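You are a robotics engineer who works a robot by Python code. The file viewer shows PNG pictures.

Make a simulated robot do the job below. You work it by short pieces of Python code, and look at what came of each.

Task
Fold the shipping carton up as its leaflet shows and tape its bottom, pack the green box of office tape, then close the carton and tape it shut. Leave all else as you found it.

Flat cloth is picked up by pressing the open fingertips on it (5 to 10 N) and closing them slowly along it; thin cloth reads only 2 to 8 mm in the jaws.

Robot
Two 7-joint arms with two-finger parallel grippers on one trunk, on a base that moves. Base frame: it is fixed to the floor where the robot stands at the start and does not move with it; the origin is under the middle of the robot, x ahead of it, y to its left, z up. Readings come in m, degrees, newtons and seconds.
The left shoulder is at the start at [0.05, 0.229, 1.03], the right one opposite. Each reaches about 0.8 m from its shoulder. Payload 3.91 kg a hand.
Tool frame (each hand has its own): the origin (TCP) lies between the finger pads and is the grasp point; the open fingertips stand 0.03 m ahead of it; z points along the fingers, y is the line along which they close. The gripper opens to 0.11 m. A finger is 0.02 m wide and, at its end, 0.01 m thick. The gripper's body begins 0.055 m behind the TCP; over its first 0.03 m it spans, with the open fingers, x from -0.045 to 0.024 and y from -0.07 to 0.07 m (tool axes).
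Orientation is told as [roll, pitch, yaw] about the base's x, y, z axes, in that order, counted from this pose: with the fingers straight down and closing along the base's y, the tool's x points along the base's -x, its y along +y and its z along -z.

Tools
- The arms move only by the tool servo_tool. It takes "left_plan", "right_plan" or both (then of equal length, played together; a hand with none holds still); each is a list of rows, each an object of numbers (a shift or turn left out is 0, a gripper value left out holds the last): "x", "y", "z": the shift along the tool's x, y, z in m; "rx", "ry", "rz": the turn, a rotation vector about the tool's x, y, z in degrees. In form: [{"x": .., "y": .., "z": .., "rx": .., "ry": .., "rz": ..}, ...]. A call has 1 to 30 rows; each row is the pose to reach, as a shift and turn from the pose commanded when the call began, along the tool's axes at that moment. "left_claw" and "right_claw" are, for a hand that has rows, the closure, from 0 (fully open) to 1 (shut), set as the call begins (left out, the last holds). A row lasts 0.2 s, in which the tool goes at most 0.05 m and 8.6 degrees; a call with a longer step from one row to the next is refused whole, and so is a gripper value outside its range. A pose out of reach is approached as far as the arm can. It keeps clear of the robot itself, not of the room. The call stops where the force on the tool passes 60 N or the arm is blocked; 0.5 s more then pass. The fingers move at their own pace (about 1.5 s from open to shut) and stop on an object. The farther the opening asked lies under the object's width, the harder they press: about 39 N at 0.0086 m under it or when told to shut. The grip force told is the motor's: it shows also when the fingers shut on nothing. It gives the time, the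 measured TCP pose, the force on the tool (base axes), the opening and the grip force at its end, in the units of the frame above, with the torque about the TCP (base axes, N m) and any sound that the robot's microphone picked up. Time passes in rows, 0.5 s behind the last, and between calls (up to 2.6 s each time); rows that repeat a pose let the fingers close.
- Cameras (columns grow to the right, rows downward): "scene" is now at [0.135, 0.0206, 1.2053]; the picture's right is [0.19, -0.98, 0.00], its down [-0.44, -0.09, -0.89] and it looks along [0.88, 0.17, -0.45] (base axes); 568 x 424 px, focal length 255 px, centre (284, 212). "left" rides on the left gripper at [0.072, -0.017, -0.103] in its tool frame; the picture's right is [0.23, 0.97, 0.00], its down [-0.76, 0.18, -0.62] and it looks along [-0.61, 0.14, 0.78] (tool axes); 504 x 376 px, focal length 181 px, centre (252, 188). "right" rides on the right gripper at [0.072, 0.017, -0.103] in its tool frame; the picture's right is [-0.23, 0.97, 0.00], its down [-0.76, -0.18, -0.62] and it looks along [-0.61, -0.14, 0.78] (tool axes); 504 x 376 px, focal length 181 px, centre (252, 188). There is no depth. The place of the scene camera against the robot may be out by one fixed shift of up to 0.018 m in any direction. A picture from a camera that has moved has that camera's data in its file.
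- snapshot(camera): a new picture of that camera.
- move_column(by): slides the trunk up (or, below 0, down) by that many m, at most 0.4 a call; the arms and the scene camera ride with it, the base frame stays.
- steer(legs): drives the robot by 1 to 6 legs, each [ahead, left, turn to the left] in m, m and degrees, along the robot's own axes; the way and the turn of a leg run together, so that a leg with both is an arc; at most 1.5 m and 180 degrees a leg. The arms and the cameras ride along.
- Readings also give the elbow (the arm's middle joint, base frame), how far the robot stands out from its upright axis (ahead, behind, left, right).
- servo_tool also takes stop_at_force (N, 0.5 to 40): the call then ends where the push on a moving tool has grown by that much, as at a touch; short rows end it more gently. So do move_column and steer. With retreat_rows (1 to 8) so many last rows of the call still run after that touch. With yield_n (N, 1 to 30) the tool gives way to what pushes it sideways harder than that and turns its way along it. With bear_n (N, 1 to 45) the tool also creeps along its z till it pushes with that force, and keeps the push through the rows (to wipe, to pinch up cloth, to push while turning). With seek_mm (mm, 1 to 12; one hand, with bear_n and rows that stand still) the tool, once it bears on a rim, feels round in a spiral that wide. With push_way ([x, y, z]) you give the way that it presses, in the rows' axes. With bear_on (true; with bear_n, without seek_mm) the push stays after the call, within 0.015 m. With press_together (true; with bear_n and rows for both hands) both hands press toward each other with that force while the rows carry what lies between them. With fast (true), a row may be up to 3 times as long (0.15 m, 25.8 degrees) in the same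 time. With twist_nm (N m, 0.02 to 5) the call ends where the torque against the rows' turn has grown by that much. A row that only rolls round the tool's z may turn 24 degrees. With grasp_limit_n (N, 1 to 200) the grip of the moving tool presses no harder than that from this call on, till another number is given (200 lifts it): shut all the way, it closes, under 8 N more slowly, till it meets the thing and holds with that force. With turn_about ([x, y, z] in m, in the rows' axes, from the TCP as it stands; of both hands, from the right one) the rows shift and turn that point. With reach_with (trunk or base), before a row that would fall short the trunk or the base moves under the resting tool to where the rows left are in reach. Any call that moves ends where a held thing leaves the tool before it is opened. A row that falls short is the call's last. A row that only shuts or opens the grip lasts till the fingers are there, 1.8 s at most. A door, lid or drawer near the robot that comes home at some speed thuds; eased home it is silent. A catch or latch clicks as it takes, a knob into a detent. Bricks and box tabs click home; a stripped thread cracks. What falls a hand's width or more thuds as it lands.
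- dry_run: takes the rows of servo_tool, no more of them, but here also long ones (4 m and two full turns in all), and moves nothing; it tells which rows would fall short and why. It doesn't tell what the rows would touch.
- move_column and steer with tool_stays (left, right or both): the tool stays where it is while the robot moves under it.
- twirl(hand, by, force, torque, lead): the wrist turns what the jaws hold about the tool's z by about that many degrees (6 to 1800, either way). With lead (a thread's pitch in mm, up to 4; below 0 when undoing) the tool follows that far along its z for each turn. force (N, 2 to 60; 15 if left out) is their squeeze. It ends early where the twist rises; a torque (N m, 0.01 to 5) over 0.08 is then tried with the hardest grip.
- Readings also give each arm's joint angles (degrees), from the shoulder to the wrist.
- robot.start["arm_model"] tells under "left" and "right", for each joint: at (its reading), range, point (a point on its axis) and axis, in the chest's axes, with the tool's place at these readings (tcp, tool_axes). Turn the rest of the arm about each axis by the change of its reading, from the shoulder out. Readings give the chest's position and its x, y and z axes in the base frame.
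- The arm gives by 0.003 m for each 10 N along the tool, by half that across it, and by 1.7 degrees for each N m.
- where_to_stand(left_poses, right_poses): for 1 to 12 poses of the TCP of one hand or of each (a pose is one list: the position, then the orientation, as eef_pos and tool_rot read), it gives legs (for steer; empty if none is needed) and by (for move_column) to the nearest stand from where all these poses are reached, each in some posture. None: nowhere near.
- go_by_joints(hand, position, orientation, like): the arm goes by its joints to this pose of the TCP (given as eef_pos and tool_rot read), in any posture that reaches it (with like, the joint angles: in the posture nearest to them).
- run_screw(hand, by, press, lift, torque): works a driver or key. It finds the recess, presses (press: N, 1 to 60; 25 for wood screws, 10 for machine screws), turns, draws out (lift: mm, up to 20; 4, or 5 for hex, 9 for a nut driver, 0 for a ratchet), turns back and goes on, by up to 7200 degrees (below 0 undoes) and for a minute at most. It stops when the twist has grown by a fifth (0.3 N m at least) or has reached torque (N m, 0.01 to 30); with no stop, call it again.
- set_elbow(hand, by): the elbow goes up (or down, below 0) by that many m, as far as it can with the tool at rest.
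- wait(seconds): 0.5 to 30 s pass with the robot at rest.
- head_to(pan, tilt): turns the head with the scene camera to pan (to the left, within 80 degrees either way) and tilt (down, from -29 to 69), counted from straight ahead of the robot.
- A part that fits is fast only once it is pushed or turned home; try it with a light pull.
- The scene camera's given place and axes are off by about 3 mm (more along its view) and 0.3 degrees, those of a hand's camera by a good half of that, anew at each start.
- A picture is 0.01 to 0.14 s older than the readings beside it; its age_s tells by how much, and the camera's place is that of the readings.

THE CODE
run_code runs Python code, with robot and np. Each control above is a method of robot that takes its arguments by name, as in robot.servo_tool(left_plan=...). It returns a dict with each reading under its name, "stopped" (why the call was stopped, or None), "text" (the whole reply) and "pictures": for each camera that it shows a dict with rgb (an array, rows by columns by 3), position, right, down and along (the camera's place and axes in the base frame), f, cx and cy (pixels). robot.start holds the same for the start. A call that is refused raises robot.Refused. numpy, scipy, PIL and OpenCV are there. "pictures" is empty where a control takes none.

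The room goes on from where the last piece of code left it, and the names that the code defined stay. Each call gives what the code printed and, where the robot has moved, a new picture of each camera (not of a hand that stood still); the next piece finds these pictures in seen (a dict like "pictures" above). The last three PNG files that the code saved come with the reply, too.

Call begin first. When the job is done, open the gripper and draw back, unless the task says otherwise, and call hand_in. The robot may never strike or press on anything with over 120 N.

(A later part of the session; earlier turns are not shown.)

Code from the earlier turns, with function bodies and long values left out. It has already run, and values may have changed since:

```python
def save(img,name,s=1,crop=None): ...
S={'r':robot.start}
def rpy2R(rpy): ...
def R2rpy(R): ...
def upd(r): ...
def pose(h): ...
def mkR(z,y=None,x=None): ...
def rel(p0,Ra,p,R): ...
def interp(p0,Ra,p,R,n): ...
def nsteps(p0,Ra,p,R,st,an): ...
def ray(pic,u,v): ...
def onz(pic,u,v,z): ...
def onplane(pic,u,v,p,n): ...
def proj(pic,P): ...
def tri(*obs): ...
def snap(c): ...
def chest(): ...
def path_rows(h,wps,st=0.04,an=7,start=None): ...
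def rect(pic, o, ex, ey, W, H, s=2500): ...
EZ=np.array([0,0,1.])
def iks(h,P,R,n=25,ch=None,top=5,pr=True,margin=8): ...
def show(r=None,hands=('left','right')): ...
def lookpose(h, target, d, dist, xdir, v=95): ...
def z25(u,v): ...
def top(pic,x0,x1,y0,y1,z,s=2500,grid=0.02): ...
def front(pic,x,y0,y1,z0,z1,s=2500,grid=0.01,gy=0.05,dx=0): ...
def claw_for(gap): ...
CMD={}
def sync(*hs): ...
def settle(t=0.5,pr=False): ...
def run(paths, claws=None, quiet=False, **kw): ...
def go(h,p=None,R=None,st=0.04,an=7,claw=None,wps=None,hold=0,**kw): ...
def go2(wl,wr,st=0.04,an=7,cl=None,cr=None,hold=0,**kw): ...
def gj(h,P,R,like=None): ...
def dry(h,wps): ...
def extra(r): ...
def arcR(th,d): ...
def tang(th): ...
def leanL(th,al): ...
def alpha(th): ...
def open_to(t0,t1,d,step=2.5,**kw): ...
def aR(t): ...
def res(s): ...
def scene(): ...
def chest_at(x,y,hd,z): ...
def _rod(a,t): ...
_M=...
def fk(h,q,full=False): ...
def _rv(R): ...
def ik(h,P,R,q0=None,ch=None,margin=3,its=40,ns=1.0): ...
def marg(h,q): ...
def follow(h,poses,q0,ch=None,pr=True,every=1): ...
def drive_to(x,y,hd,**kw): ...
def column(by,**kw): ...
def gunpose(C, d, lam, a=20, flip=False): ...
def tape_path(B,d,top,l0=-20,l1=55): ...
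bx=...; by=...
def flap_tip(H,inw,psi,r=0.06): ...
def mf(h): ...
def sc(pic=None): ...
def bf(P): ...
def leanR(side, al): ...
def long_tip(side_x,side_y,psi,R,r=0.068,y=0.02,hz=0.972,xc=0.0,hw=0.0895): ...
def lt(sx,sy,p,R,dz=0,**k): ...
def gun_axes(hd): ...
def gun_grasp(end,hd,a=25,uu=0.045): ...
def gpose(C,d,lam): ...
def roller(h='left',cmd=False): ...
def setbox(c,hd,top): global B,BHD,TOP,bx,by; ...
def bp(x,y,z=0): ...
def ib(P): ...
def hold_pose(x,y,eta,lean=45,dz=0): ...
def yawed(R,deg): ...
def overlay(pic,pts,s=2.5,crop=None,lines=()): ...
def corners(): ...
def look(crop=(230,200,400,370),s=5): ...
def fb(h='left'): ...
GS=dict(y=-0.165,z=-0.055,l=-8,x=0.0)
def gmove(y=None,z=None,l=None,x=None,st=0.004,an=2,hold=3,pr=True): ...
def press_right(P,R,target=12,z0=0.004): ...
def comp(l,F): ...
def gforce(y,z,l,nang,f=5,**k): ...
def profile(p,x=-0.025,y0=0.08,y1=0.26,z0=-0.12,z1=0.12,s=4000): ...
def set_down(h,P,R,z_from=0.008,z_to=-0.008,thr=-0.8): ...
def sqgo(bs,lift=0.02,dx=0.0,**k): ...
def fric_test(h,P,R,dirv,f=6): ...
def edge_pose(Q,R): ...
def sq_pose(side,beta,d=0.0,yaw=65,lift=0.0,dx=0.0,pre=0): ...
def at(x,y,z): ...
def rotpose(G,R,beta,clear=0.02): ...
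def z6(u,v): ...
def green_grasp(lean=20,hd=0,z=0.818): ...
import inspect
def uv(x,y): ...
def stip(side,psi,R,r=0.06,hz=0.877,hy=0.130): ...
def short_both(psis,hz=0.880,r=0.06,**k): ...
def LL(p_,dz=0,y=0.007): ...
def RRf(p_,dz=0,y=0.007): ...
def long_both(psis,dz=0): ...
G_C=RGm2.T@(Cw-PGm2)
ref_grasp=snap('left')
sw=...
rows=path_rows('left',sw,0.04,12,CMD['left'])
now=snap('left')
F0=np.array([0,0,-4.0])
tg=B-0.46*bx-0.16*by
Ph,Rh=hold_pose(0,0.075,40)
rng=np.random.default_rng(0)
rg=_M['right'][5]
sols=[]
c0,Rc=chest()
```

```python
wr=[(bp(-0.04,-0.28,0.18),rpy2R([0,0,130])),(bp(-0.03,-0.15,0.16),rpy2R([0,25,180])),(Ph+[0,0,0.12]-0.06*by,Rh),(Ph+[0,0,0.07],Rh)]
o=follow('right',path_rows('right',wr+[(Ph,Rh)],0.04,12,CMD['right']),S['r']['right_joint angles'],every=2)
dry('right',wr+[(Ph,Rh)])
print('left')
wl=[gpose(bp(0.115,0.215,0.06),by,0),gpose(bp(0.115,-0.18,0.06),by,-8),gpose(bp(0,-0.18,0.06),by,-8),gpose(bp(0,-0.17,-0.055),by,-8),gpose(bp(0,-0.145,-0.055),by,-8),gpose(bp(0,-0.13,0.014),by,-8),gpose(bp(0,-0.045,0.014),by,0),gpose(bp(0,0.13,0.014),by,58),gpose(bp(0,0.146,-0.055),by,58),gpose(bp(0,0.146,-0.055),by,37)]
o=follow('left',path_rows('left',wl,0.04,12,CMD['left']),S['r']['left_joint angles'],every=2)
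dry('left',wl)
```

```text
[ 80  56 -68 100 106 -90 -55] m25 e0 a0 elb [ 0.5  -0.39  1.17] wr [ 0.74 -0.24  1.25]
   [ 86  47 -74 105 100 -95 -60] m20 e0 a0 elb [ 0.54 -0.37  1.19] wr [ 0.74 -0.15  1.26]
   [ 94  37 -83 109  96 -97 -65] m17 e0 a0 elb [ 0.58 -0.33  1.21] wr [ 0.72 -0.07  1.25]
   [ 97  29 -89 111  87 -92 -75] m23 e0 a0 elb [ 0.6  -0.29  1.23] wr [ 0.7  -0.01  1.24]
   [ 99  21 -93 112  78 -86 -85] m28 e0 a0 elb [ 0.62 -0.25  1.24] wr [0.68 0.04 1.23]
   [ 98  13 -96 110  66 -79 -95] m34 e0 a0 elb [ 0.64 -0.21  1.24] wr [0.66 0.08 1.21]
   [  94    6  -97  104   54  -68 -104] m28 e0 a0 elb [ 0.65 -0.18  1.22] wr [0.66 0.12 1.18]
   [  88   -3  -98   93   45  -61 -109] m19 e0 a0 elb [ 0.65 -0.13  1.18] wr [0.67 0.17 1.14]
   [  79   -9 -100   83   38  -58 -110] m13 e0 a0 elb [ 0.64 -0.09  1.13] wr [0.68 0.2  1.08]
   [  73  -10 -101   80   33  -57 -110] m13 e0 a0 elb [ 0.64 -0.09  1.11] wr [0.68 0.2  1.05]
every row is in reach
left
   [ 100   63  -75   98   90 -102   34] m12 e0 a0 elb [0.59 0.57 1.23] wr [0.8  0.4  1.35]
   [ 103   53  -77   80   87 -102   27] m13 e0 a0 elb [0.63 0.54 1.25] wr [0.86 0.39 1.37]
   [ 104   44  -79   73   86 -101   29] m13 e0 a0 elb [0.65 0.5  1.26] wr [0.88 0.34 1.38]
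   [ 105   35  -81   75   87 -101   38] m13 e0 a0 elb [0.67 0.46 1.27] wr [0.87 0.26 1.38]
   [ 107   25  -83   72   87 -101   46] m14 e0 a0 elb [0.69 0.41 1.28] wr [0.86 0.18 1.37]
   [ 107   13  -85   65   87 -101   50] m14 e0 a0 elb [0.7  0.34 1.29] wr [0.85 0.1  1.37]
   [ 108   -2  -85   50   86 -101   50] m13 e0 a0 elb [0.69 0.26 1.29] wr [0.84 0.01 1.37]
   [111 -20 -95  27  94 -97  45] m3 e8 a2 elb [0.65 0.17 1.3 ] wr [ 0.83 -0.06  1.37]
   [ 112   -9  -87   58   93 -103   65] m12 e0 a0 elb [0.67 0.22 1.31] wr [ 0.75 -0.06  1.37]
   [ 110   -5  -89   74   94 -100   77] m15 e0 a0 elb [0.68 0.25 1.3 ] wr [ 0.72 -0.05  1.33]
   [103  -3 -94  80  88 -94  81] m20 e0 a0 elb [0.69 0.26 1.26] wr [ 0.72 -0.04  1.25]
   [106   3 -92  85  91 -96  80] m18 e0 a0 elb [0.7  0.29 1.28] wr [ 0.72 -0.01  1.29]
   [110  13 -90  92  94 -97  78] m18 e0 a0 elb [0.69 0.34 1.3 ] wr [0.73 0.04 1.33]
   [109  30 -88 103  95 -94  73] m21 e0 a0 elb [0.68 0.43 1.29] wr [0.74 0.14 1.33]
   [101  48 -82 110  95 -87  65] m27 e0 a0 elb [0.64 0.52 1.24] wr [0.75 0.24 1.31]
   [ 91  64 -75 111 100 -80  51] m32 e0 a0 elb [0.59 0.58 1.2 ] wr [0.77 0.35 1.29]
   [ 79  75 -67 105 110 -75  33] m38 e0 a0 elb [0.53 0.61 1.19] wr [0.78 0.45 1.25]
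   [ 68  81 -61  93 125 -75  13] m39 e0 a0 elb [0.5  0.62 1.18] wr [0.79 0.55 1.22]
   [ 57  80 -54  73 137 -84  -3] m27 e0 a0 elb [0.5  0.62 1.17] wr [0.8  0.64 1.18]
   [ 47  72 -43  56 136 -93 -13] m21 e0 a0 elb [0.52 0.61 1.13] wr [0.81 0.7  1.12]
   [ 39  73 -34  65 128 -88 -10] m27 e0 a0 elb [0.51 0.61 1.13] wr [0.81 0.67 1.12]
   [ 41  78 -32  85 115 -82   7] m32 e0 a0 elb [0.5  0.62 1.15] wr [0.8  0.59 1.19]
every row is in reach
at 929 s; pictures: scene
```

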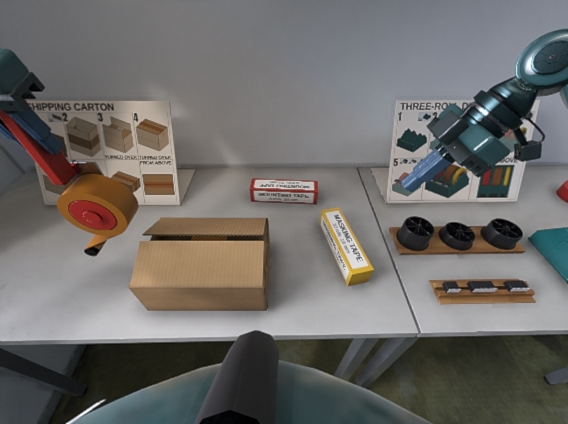

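```python
go('left',*gpose(bp(0.06,0.25,0.06),by,0),st=0.02,quiet=True)
go('right',wps=wr,st=0.03,an=6,claw=claw_for(0.068),hold=3)
r=upd(robot.set_elbow(hand='right',by=-0.12)); settle(); show(hands=('right',))
go('right',Ph+[0,0,0.05],Rh,st=0.01,hold=3)
```

```text
t 938.0 stopped: None ['left_mean force: [0.19, -0.09, -4.24]', 'right_mean force: [-0.05, 0.02, -0.22]', 'stops so far: 1']
  right [0.7921, 0.2748, 0.9812] [0.0, 45.0, -147.1] F [-0.7, -0.6, -0.5] T [0.01, -0.01, -0.01] gap 0.0686 gf 0.1 q [82, -9, -97, 85, 41, -62, -112] elb [0.6473, -0.0921, 1.1479]
   off cmd right [ 0.8  1.8 -0.7]
t 939.7 stopped: None ['left_mean force: [-0.41, 0.57, -4.4]', 'right_mean force: [-0.07, -0.03, -0.21]', 'stops so far: 1']
  right [0.7921, 0.2748, 0.9814] [0.0, 45.0, -147.1] F [0.1, 0.5, 1.2] T [0.0, 0.01, -0.02] gap 0.0686 gf 0.1 q [56, -12, -72, 85, 21, -75, -136] elb [0.6007, -0.0764, 1.0331]
t 940.8 stopped: None ['left_mean force: [0.07, -0.03, -4.32]', 'right_mean force: [0.41, -0.05, 0.04]', 'stops so far: 1']
  right [0.7921, 0.2743, 0.9625] [0.0, 45.0, -147.1] F [0.7, 0.8, 0.3] T [0.01, 0.02, 0.01] gap 0.0686 gf 0.0 q [54, -11, -73, 84, 20, -73, -136] elb [0.5961, -0.0753, 1.0275]
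   off cmd right [0.8 1.3 0.6]
at 941 s; pictures: scene, right, left
```

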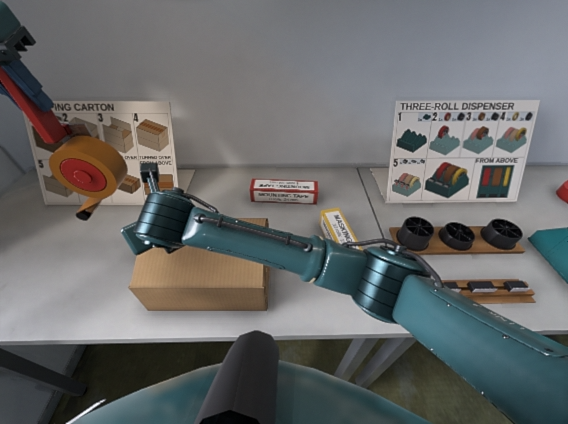

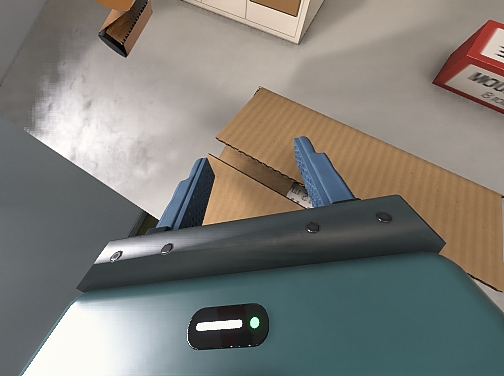

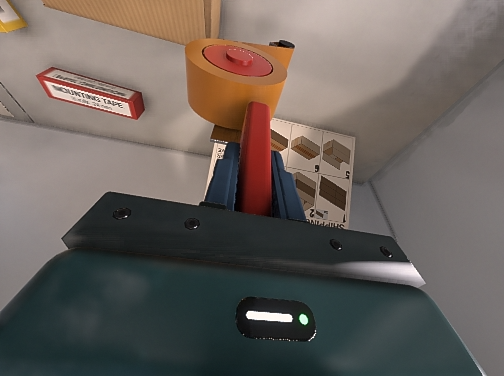

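```python
go('right',Ph+[0,0,0.015],Rh,st=0.004,hold=3,quiet=True); print(mf('right'))
press_right(Ph,Rh,target=13,z0=0.004)
show(hands=('right',))
P,R=pose('right'); print('tip z',(P+0.03*R[:,2]-0.008*R[:,0])[2])
pr_=snap('right')
save(top(pr_,0.68,0.92,0.05,0.37,0.885,s=2500),'a.png')
save(pr_,'b.png',2)
```

```text
[ 1.35 -0.36  3.89]
right press -0.008 [ 0.01 -0.11 14.47] [-0.0905 -0.0014 -0.2   ]
t 950.2 stopped: None ['left_mean force: [-0.09, 0.01, -4.2]', 'right_mean force: [0.01, -0.11, 14.47]', 'stops so far: 1']
  right [0.7912, 0.2757, 0.9122] [-0.1, 46.1, -146.9] F [-0.7, -0.5, 15.1] T [0.06, -0.2, 0.03] gap 0.0685 gf 0.1 q [50, -10, -76, 80, 15, -66, -135] elb [0.5807, -0.0798, 1.003]
tip z 0.8856335679416163
at 950 s; pictures: scene, right, a.png, b.png
```

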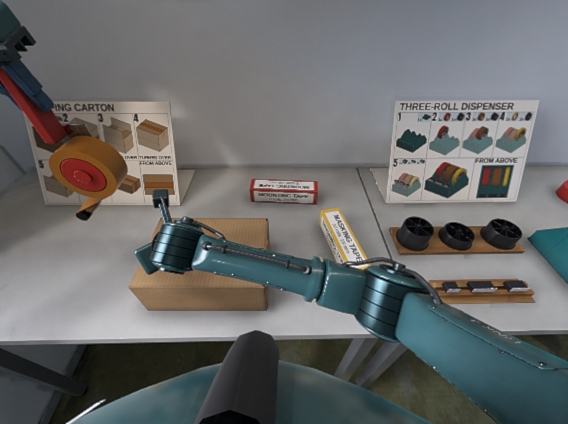

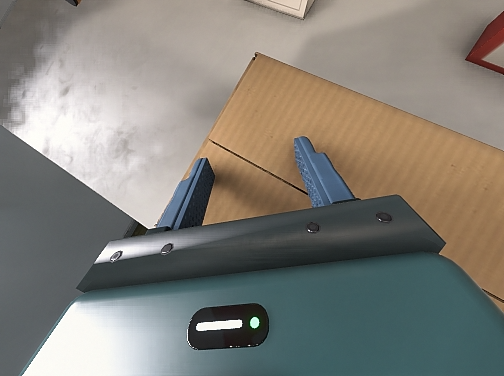

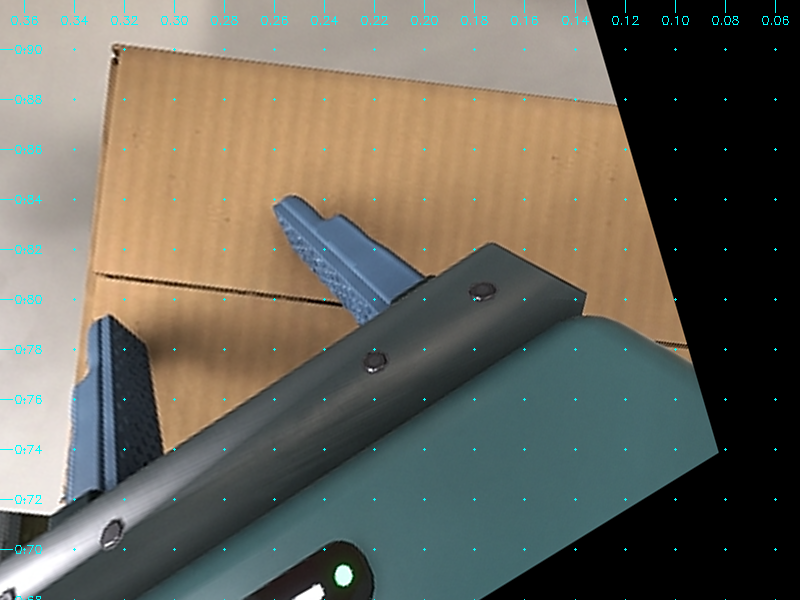

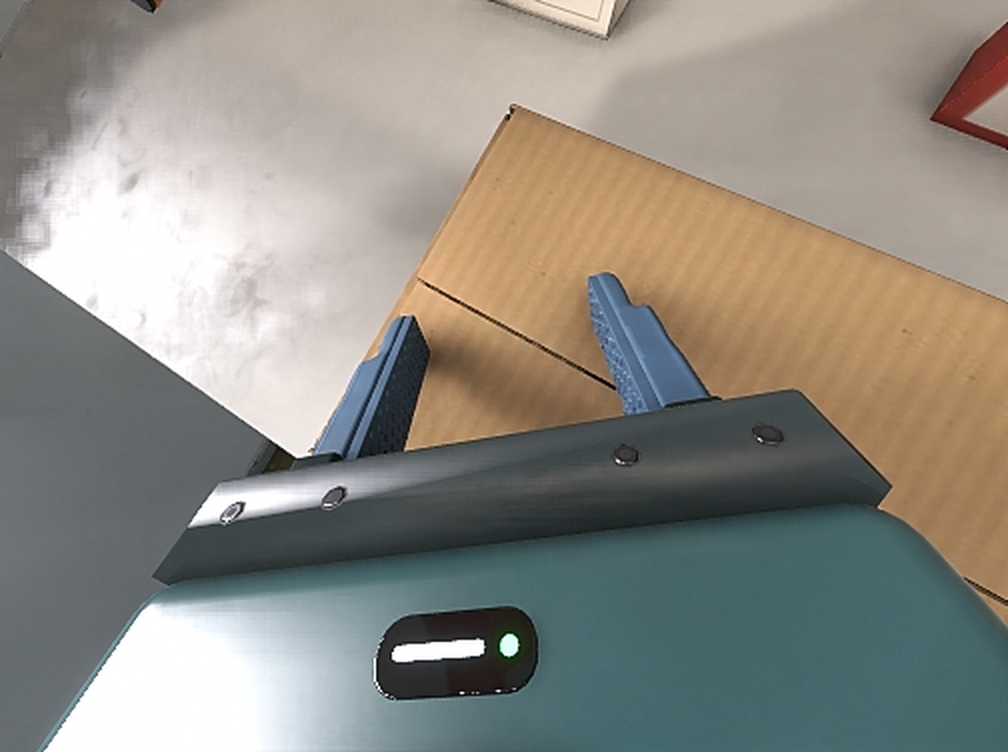

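```python
setbox((B-0.002*by)[:2],-7.2,0.885)
go('left',wps=[gpose(bp(0.115,0.2,0.06),by,0),gpose(bp(0.115,-0.04,0.06),by,-2)],st=0.02,an=3,hold=2)
go('left',wps=[gpose(bp(0.06,-0.13,0.055),by,-5),gpose(bp(0.0,-0.175,0.04),by,-8)],st=0.015,an=3,hold=3)
print(ib(roller()),mf('right'))
GS.update(y=-0.175,z=0.04,l=-8,lp=-8,x=0.0)
save(scene(),'a.png',3,crop=(150,100,400,330))
```

```text
t 954.9 stopped: None ['left_mean force: [0.05, -0.34, -3.97]', 'right_mean force: [0.29, 0.06, 14.67]', 'stops so far: 1']
  left [0.898, 0.1138, 1.191] [2.1, -13.9, -7.7] F [-0.4, -0.1, -3.2] T [0.05, 0.03, 0.01] gap 0.0219 gf 39.5 q [101, 14, -73, 66, 80, -105, 50] elb [0.7052, 0.3449, 1.2594]
t 958.4 stopped: None ['left_mean force: [-0.12, -0.25, -4.33]', 'right_mean force: [0.06, 0.11, 14.48]', 'stops so far: 1']
  left [0.764, -0.0311, 1.1659] [8.2, -14.0, -9.0] F [-0.1, 0.1, -4.0] T [-0.01, -0.03, -0.01] gap 0.0219 gf 38.9 q [109, -5, -85, 72, 92, -103, 76] elb [0.6799, 0.245, 1.2983]
[ 0.0003 -0.1755  0.0394] [ 0.06  0.11 14.48]
at 958 s; pictures: scene, left, a.png
```

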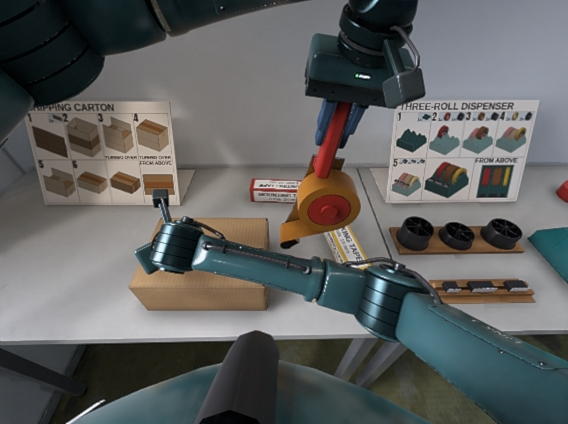

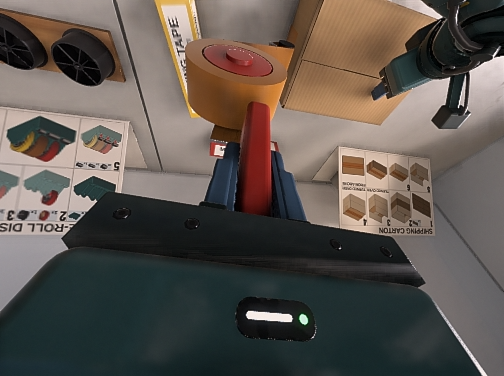

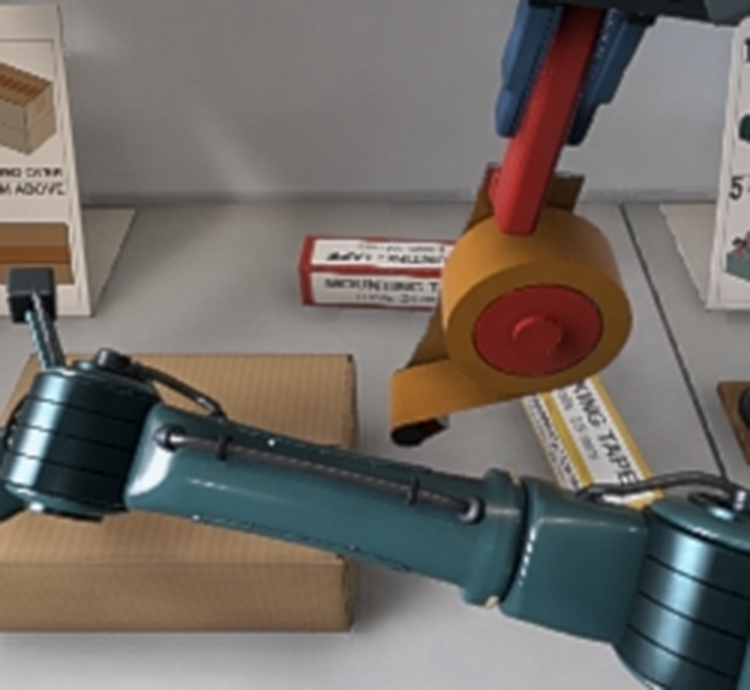

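```python
gmove(y=-0.170,z=-0.055,st=0.008)
gmove(y=-0.154,st=0.004)
y=-0.154
while y<-0.134:
    y+=0.002
    F=gmove(y=y,st=0.002,hold=4)
    if F[1]<-3.8: break
save(snap('left'),'a.png',3,crop=(170,0,400,180))
```

```text
cmd y-0.1700 z-0.0550 l-8 roller [  -0.1 -170.1  -55.6] FL [-0.2 -0.1 -0.3] T [0.01, 0.03, -0.01] FR [-0.1 -0.1 14.6] ['stops so far: 1']
cmd y-0.1540 z-0.0550 l-8 roller [  -0.2 -153.4  -56.2] FL [-0.2 -0.1  0.2] T [0.01, 0.03, 0.0] FR [-0.1  0.  14.9] ['stops so far: 1']
cmd y-0.1520 z-0.0550 l-8 roller [   0.2 -151.7  -55.7] FL [ 0.2  0.1 -0.4] T [0.04, -0.01, 0.03] FR [-0.1 -0.  14.4] ['stops so far: 1']
cmd y-0.1500 z-0.0550 l-8 roller [  -0.7 -149.9  -55.7] FL [ 0.1 -0.2 -0.1] T [0.0, 0.0, -0.01] FR [-0.1  0.1 14.7] ['stops so far: 1']
cmd y-0.1480 z-0.0550 l-8 roller [   1.7 -149.8  -56.2] FL [ 0.1  0.  -0.1] T [0.03, 0.03, 0.01] FR [-0.2  0.1 14.7] ['stops so far: 1']
cmd y-0.1460 z-0.0550 l-8 roller [   1.6 -146.9  -55.9] FL [-0.1 -0.6 -0.3] T [-0.17, 0.07, -0.01] FR [ 0.   0.4 14.6] ['stops so far: 1']
cmd y-0.1440 z-0.0550 l-8 roller [   0.7 -147.4  -57.8] FL [ 0.1 -2.  -0.4] T [-0.43, 0.09, 0.04] FR [ 0.4  0.1 14.7] ['stops so far: 1']
cmd y-0.1420 z-0.0550 l-8 roller [   1.  -146.5  -58.1] FL [ 0.  -2.8 -0. ] T [-0.58, 0.09, 0.06] FR [-0.   0.1 14.5] ['stops so far: 1']
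cmd y-0.1400 z-0.0550 l-8 roller [   0.8 -146.4  -56.7] FL [ 0.3 -3.2 -0.2] T [-0.75, 0.06, 0.0] FR [ 0.  -0.2 14.8] ['stops so far: 1']
cmd y-0.1380 z-0.0550 l-8 roller [   0.6 -147.2  -57.3] FL [ 0.1 -4.3 -0. ] T [-1.01, 0.09, 0.0] FR [-0.2 -0.1 14.4] ['heard: rip', 'stops so far: 1']
at 973 s; pictures: scene, left, a.png
```

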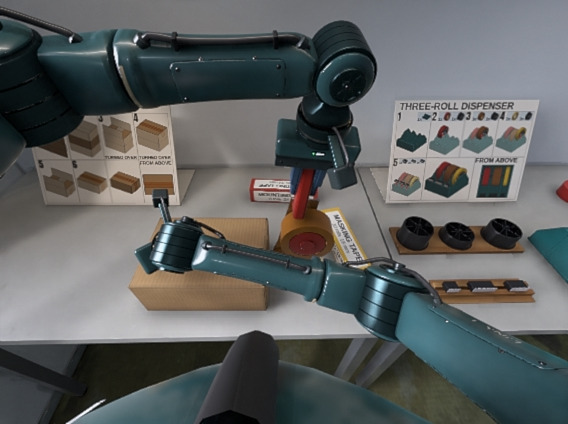

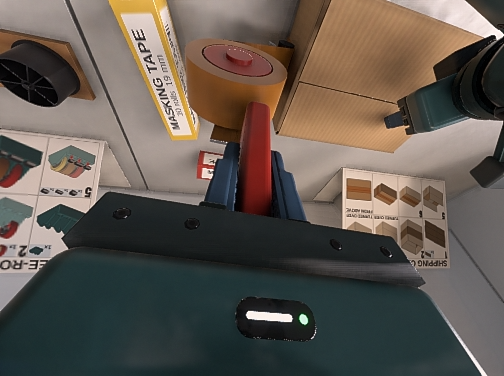

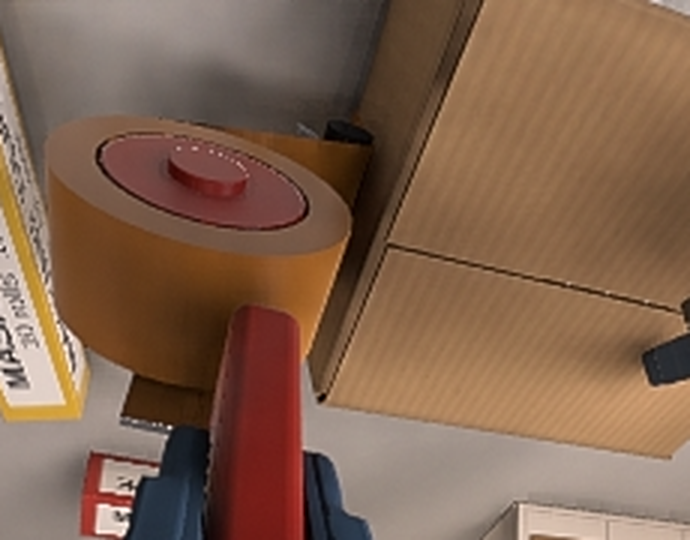

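```python
gmove(y=-0.1375,z=-0.04,st=0.003)
gmove(z=-0.025,st=0.003)
gmove(z=-0.012,st=0.003)
for y,z in((-0.137,-0.003),(-0.135,0.003),(-0.132,0.007),(-0.127,0.009)):
    F=gmove(y=y,z=z,st=0.002)
    if np.linalg.norm(F)>12: break
save(snap('left'),'a.png',3,crop=(170,0,400,180))
```

```text
cmd y-0.1375 z-0.0400 l-8 roller [   0.5 -147.   -41.9] FL [-0.4 -4.3 -0.7] T [-1.01, 0.12, 0.02] FR [-0.1 -0.1 14.5] ['heard: snap, rip', 'stops so far: 1']
cmd y-0.1375 z-0.0250 l-8 roller [   2.1 -145.9  -27.8] FL [-0.3 -4.6 -0.5] T [-1.1, 0.11, 0.0] FR [-0.1  0.  14.8] ['heard: rip', 'stops so far: 1']
cmd y-0.1375 z-0.0120 l-8 roller [   1.1 -144.8  -16. ] FL [ 0.2 -4.6 -0.5] T [-1.07, 0.15, 0.04] FR [-0.1  0.4 14.3] ['heard: rip', 'stops so far: 1']
cmd y-0.1370 z-0.0030 l-8 roller [   0.2 -144.8   -6.4] FL [ 0.  -4.9  0.1] T [-1.12, 0.16, 0.06] FR [ 0.4  0.3 14.2] ['stops so far: 1']
cmd y-0.1350 z0.0030 l-8 roller [   0.9 -139.5    2.4] FL [ 0.3 -3.6  4.4] T [-0.49, 0.13, 0.04] FR [ 0.1 -0.  14.8] ['heard: rip', 'stops so far: 1']
cmd y-0.1320 z0.0070 l-8 roller [   0.7 -136.2    5.7] FL [-0.  -3.4  2.6] T [-0.49, 0.14, 0.07] FR [ 0.5  0.  14.3] ['stops so far: 1']
cmd y-0.1270 z0.0090 l-8 roller [   0.8 -123.4    7.6] FL [0.3 0.1 3. ] T [0.21, 0.02, 0.0] FR [-0.2 -0.2 14.8] ['stops so far: 1']
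at 985 s; pictures: scene, left, a.png
```

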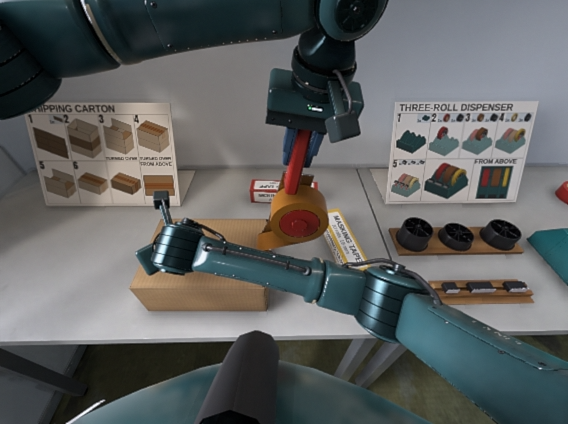

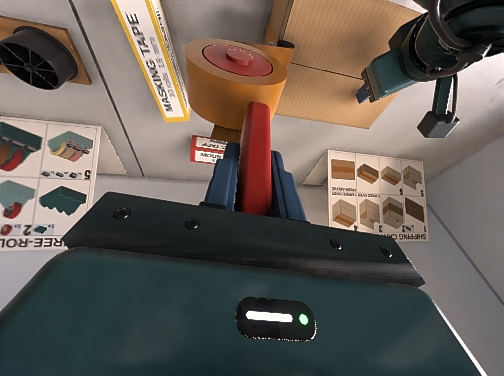

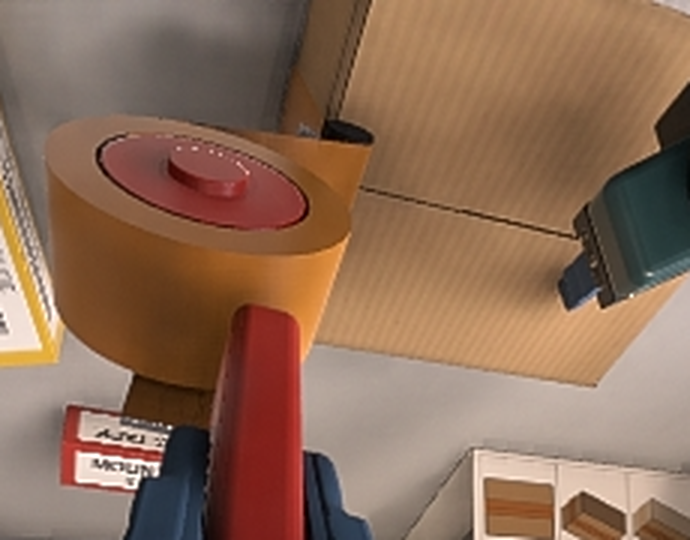

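```python
pl_=snap('left'); p=scene()
save(pl_,'a.png',8,crop=(245,0,325,90))
save(p,'b.png',7,crop=(235,200,335,320))
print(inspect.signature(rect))
wall=rect(pl_,bp(0.10,-0.133,0.01),-bx,-EZ,0.20,0.125,3000)
save(wall,'c.png')
print(ib(pl_['position']),ib(p['position']))
```

```text
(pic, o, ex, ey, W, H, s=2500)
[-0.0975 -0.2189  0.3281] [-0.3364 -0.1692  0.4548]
at 985 s; pictures: a.png, b.png, c.png
```

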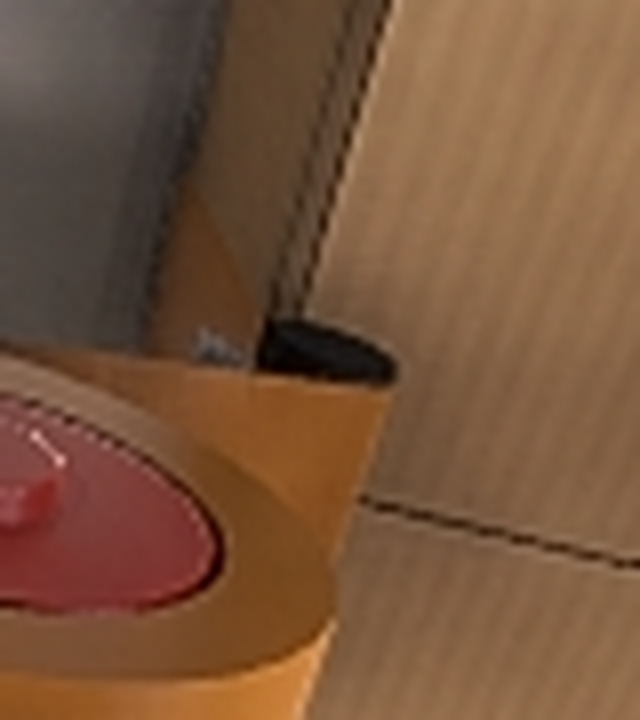

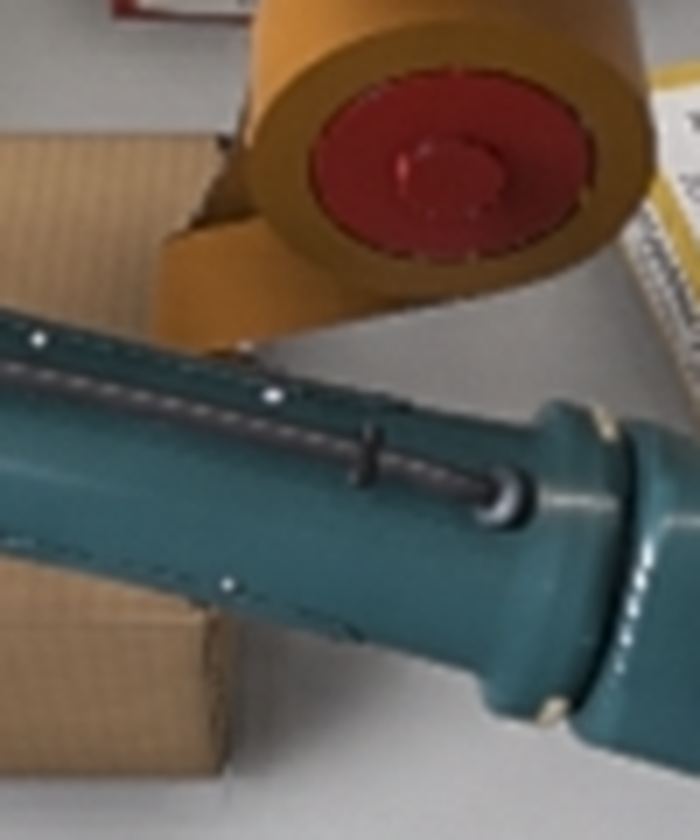

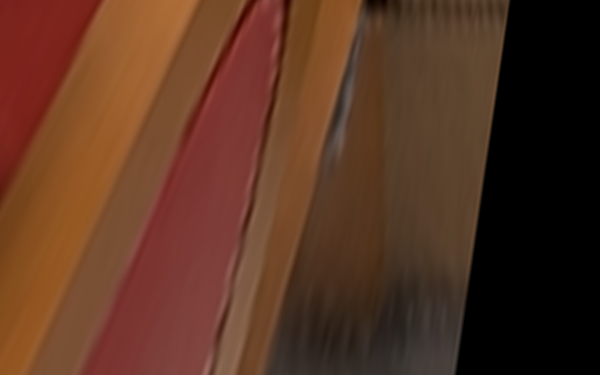

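```python
for z in (0.007,0.005,0.003):
    F=gmove(z=z,st=0.002)
    if F[2]>6: break
for y in (-0.115,-0.095):
    F=gmove(y=y,st=0.004)
    if np.linalg.norm(F)>14: break
save(snap('left'),'a.png',3,crop=(170,0,400,180))
save(scene(),'b.png',5,crop=(200,170,350,320))
```

```text
cmd y-0.1270 z0.0070 l-8 roller [   0.8 -123.4    7.6] FL [ 0.2 -0.4  5.2] T [0.31, -0.02, 0.01] FR [ 0.2  0.1 14.4] ['stops so far: 1']
cmd y-0.1270 z0.0050 l-8 roller [  -0.3 -124.7    9.3] FL [-0.1 -0.8  8.9] T [0.45, -0.03, -0.02] FR [ 0.  -0.1 14.6] ['stops so far: 1']
cmd y-0.1150 z0.0050 l-8 roller [  -0.5 -111.4   10.1] FL [-0.1 -0.9  8.8] T [0.4, 0.02, 0.0] FR [ 0.1  0.  14. ] ['stops so far: 1']
cmd y-0.0950 z0.0050 l-8 roller [  0.4 -92.8   8.9] FL [ 0.1 -1.4 11.1] T [0.47, 0.05, -0.01] FR [ 0.2  0.  13.9] ['heard: rip', 'stops so far: 1']
at 990 s; pictures: scene, left, a.png, b.png
```

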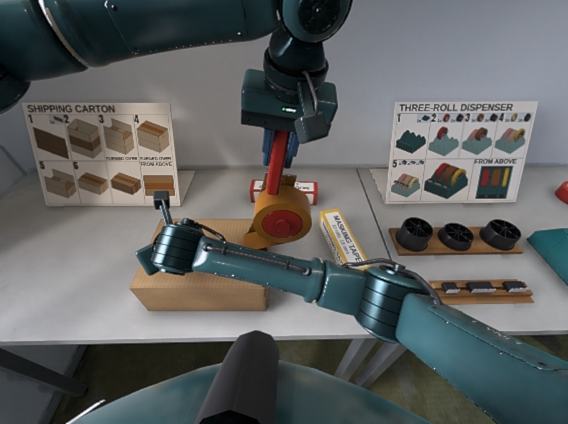

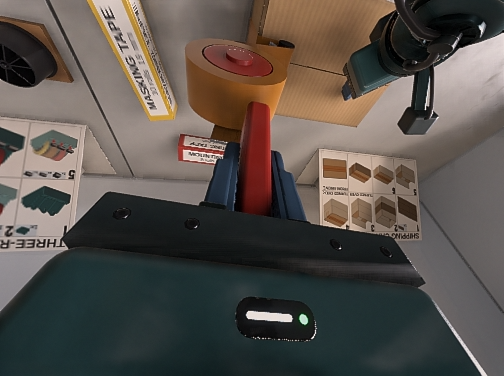

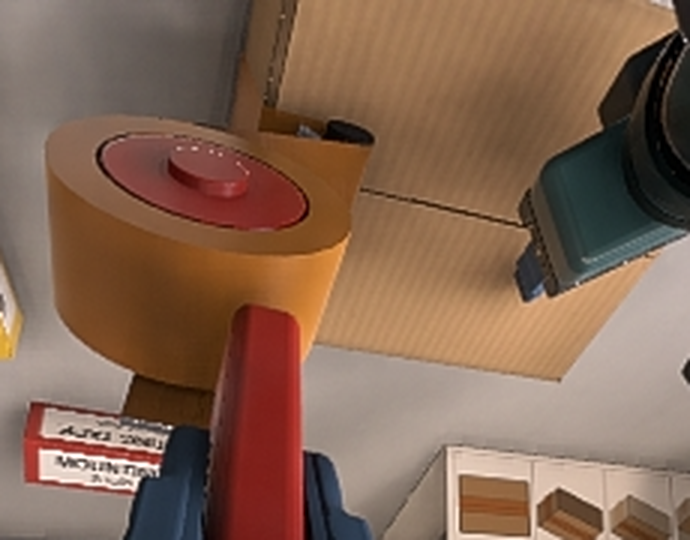

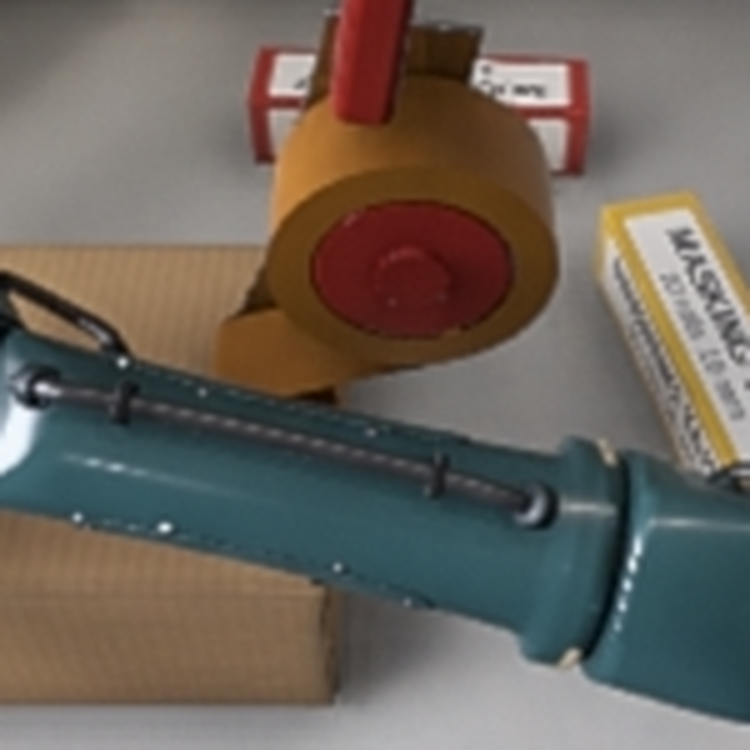

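```python
gmove(y=-0.07,z=0.006,l=-6,st=0.004)
gmove(y=-0.045,z=0.006,l=-4,st=0.004)
save(snap('left'),'a.png',3,crop=(170,0,420,180))
save(snap('right'),'b.png',2)
```

```text
cmd y-0.0700 z0.0060 l-6 roller [ -0.8 -67.5   8. ] FL [-0.2 -0.7  6.2] T [0.28, 0.07, 0.03] FR [-0.3 -0.  14.4] ['heard: rip', 'stops so far: 1']
cmd y-0.0450 z0.0060 l-4 roller [ -0.8 -41.4   9.4] FL [ 0.1 -0.5  6.7] T [0.24, -0.02, -0.02] FR [ 0.1  0.1 14.4] ['heard: rip, rip', 'stops so far: 1']
at 994 s; pictures: scene, left, a.png, b.png
```

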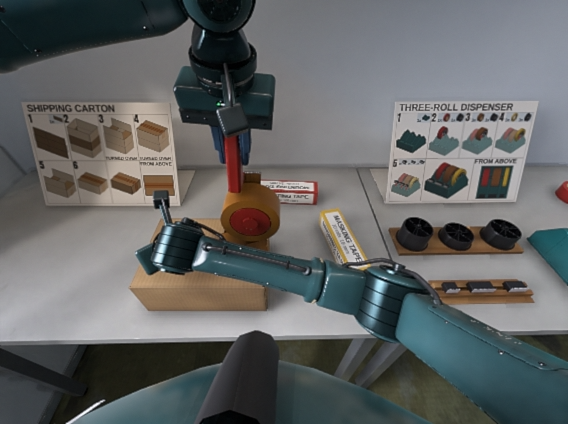

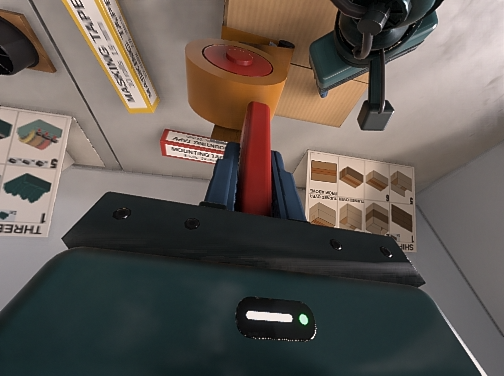

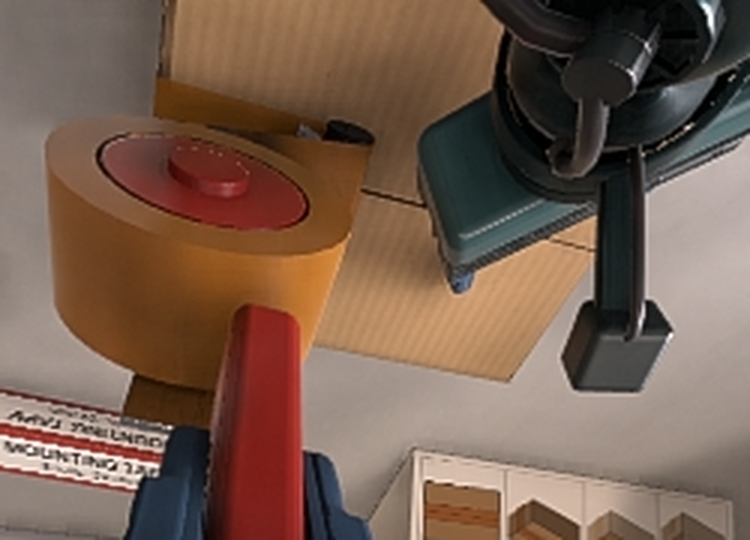

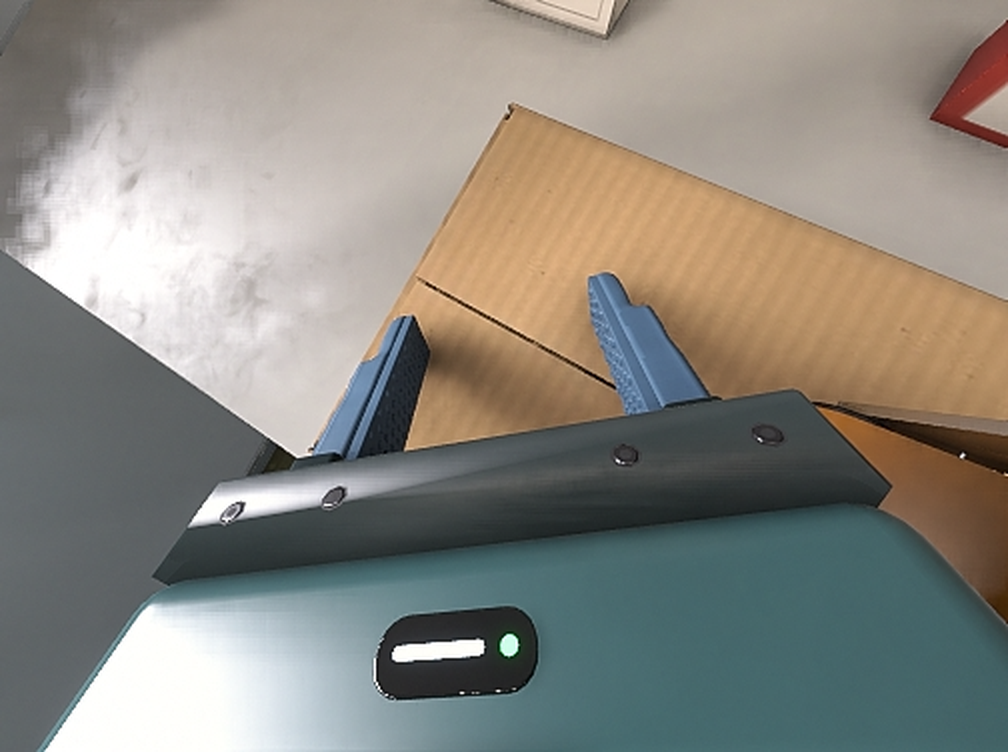

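```python
Ph2,Rh2=hold_pose(-0.064,0,18)
go('right',Ph+[0,0,0.012],Rh,st=0.004,hold=2,quiet=True); print(mf('right'),fb())
save(snap('right'),'b.png',1.5)
go('right',wps=[(hold_pose(-0.07,0.075,35,dz=0.015)),(Ph2+[0,0,0.012],Rh2)],st=0.01,an=3,hold=2,claw=claw_for(0.05),quiet=True); print(mf('right'),fb())
press_right(Ph2,Rh2,target=15,z0=0.0)
show()
save(snap('left'),'a.png',3,crop=(170,0,420,180))
```

```text
[-0.23 -0.1   0.19] [-0.1625 -0.9478  7.97  ]
[-0.13 -0.65  0.3 ] [-0.015  -0.8385  8.25  ]
right press -0.008 [ 0.44  0.2  16.38] [ 0.5178 -0.4285  7.25  ]
t 1004.8 stopped: None ['left_mean force: [0.46, -0.49, 3.25]', 'right_mean force: [0.44, 0.2, 16.38]', 'stops so far: 1']
  left [0.7813, 0.115, 1.1384] [5.1, -14.2, -8.6] F [0.0, -0.6, 2.9] T [0.31, -0.05, 0.0] gap 0.0219 gf 38.8 q [106, 24, -86, 101, 91, -99, 75] elb [0.6882, 0.3989, 1.2771]
  right [0.7154, 0.2125, 0.9122] [-0.3, 46.3, -169.2] F [0.9, -0.2, 15.6] T [-0.07, -0.23, 0.02] gap 0.0505 gf 0.0 q [41, -6, -81, 100, -2, -92, -112] elb [0.55, -0.1042, 0.9696]
at 1005 s; pictures: scene, right, b.png, a.png
```

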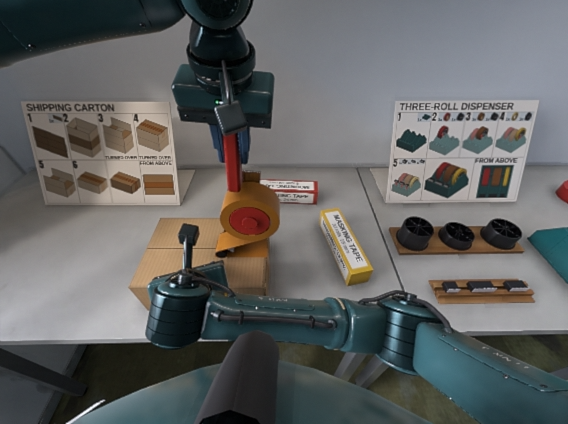

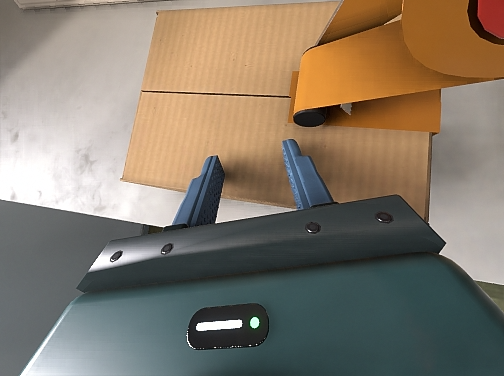

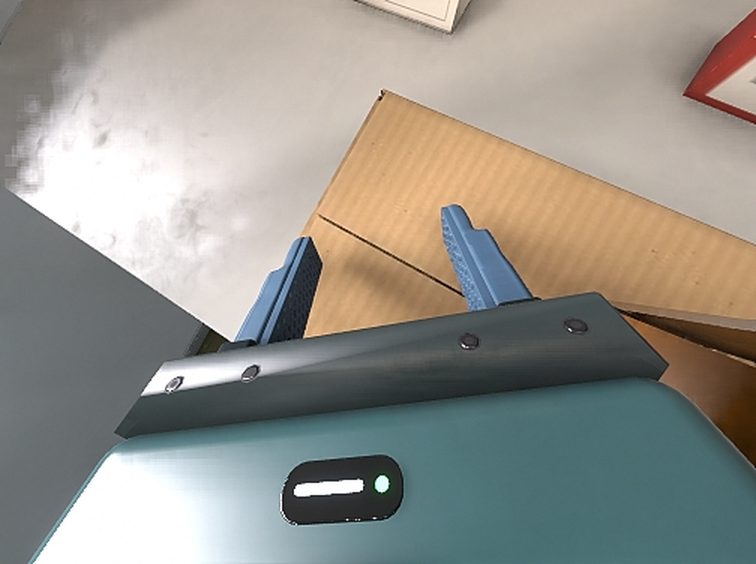

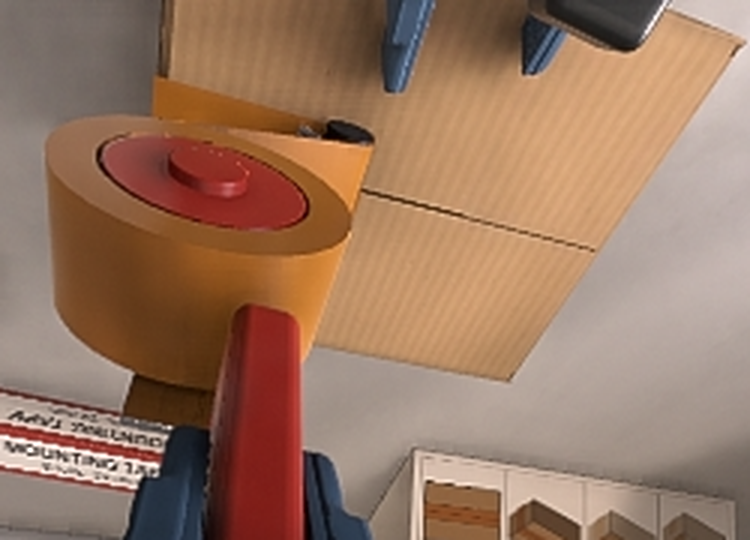

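```python
zc=0.0085
for y,l in ((-0.02,4),(0.005,13),(0.03,23),(0.055,33),(0.08,43),(0.10,52),(0.118,58)):
    F=gforce(y,zc,l,0,f=6.5,st=0.004,an=1.6)
    if np.linalg.norm(F)>14 or 'snap' in S['r']['text']: break
    zc+=np.clip((F[2]-6.5)*0.0003,-0.001,0.001)+0.0003
print(zc)
save(snap('right'),'b.png',2)
```

```text
cmd y-0.0183 z0.0061 l4 roller [  0.9 -18.    9.7] FL [-0.4 -0.9  8.9] T [0.05, 0.13, -0.01] FR [-0.1 -0.3 15.9] ['heard: rip', 'stops so far: 1']
cmd y0.0079 z0.0066 l13 roller [0.2 6.2 9.8] FL [-0.3 -0.9 11.7] T [-0.4, 0.16, 0.0] FR [ 0.3  0.  15.3] ['heard: rip', 'stops so far: 1']
cmd y0.0339 z0.0070 l23 roller [ 1.1 28.5 10.6] FL [-0.1 -1.3 10. ] T [-0.65, 0.22, 0.01] FR [ 0.  -0.4 15.6] ['heard: rip', 'stops so far: 1']
cmd y0.0596 z0.0070 l33 roller [ 1.6 54.5 12.7] FL [-0.2 -0.6  7.7] T [-0.72, 0.19, -0.03] FR [ 0.2  0.4 16.1] ['heard: rip', 'stops so far: 1']
cmd y0.0848 z0.0063 l43 roller [ 0.  80.6 13.2] FL [ 0.2 -0.6  8. ] T [-0.91, 0.18, 0.03] FR [ 0.1  0.4 16.2] ['heard: rip', 'stops so far: 1']
cmd y0.1045 z0.0058 l52 roller [ -0.5 100.1  14.3] FL [-0.6 -0.2  7.4] T [-1.03, 0.25, -0.08] FR [ 0.2 -0.1 16.2] ['heard: rip', 'stops so far: 1']
cmd y0.1221 z0.0056 l58 roller [ -1.2 119.   14.3] FL [-0.2 -0.6  7.3] T [-1.0, 0.21, -0.02] FR [ 0.1 -0.2 16.8] ['heard: rip', 'stops so far: 1']
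0.01464
at 1019 s; pictures: scene, left, b.png
```

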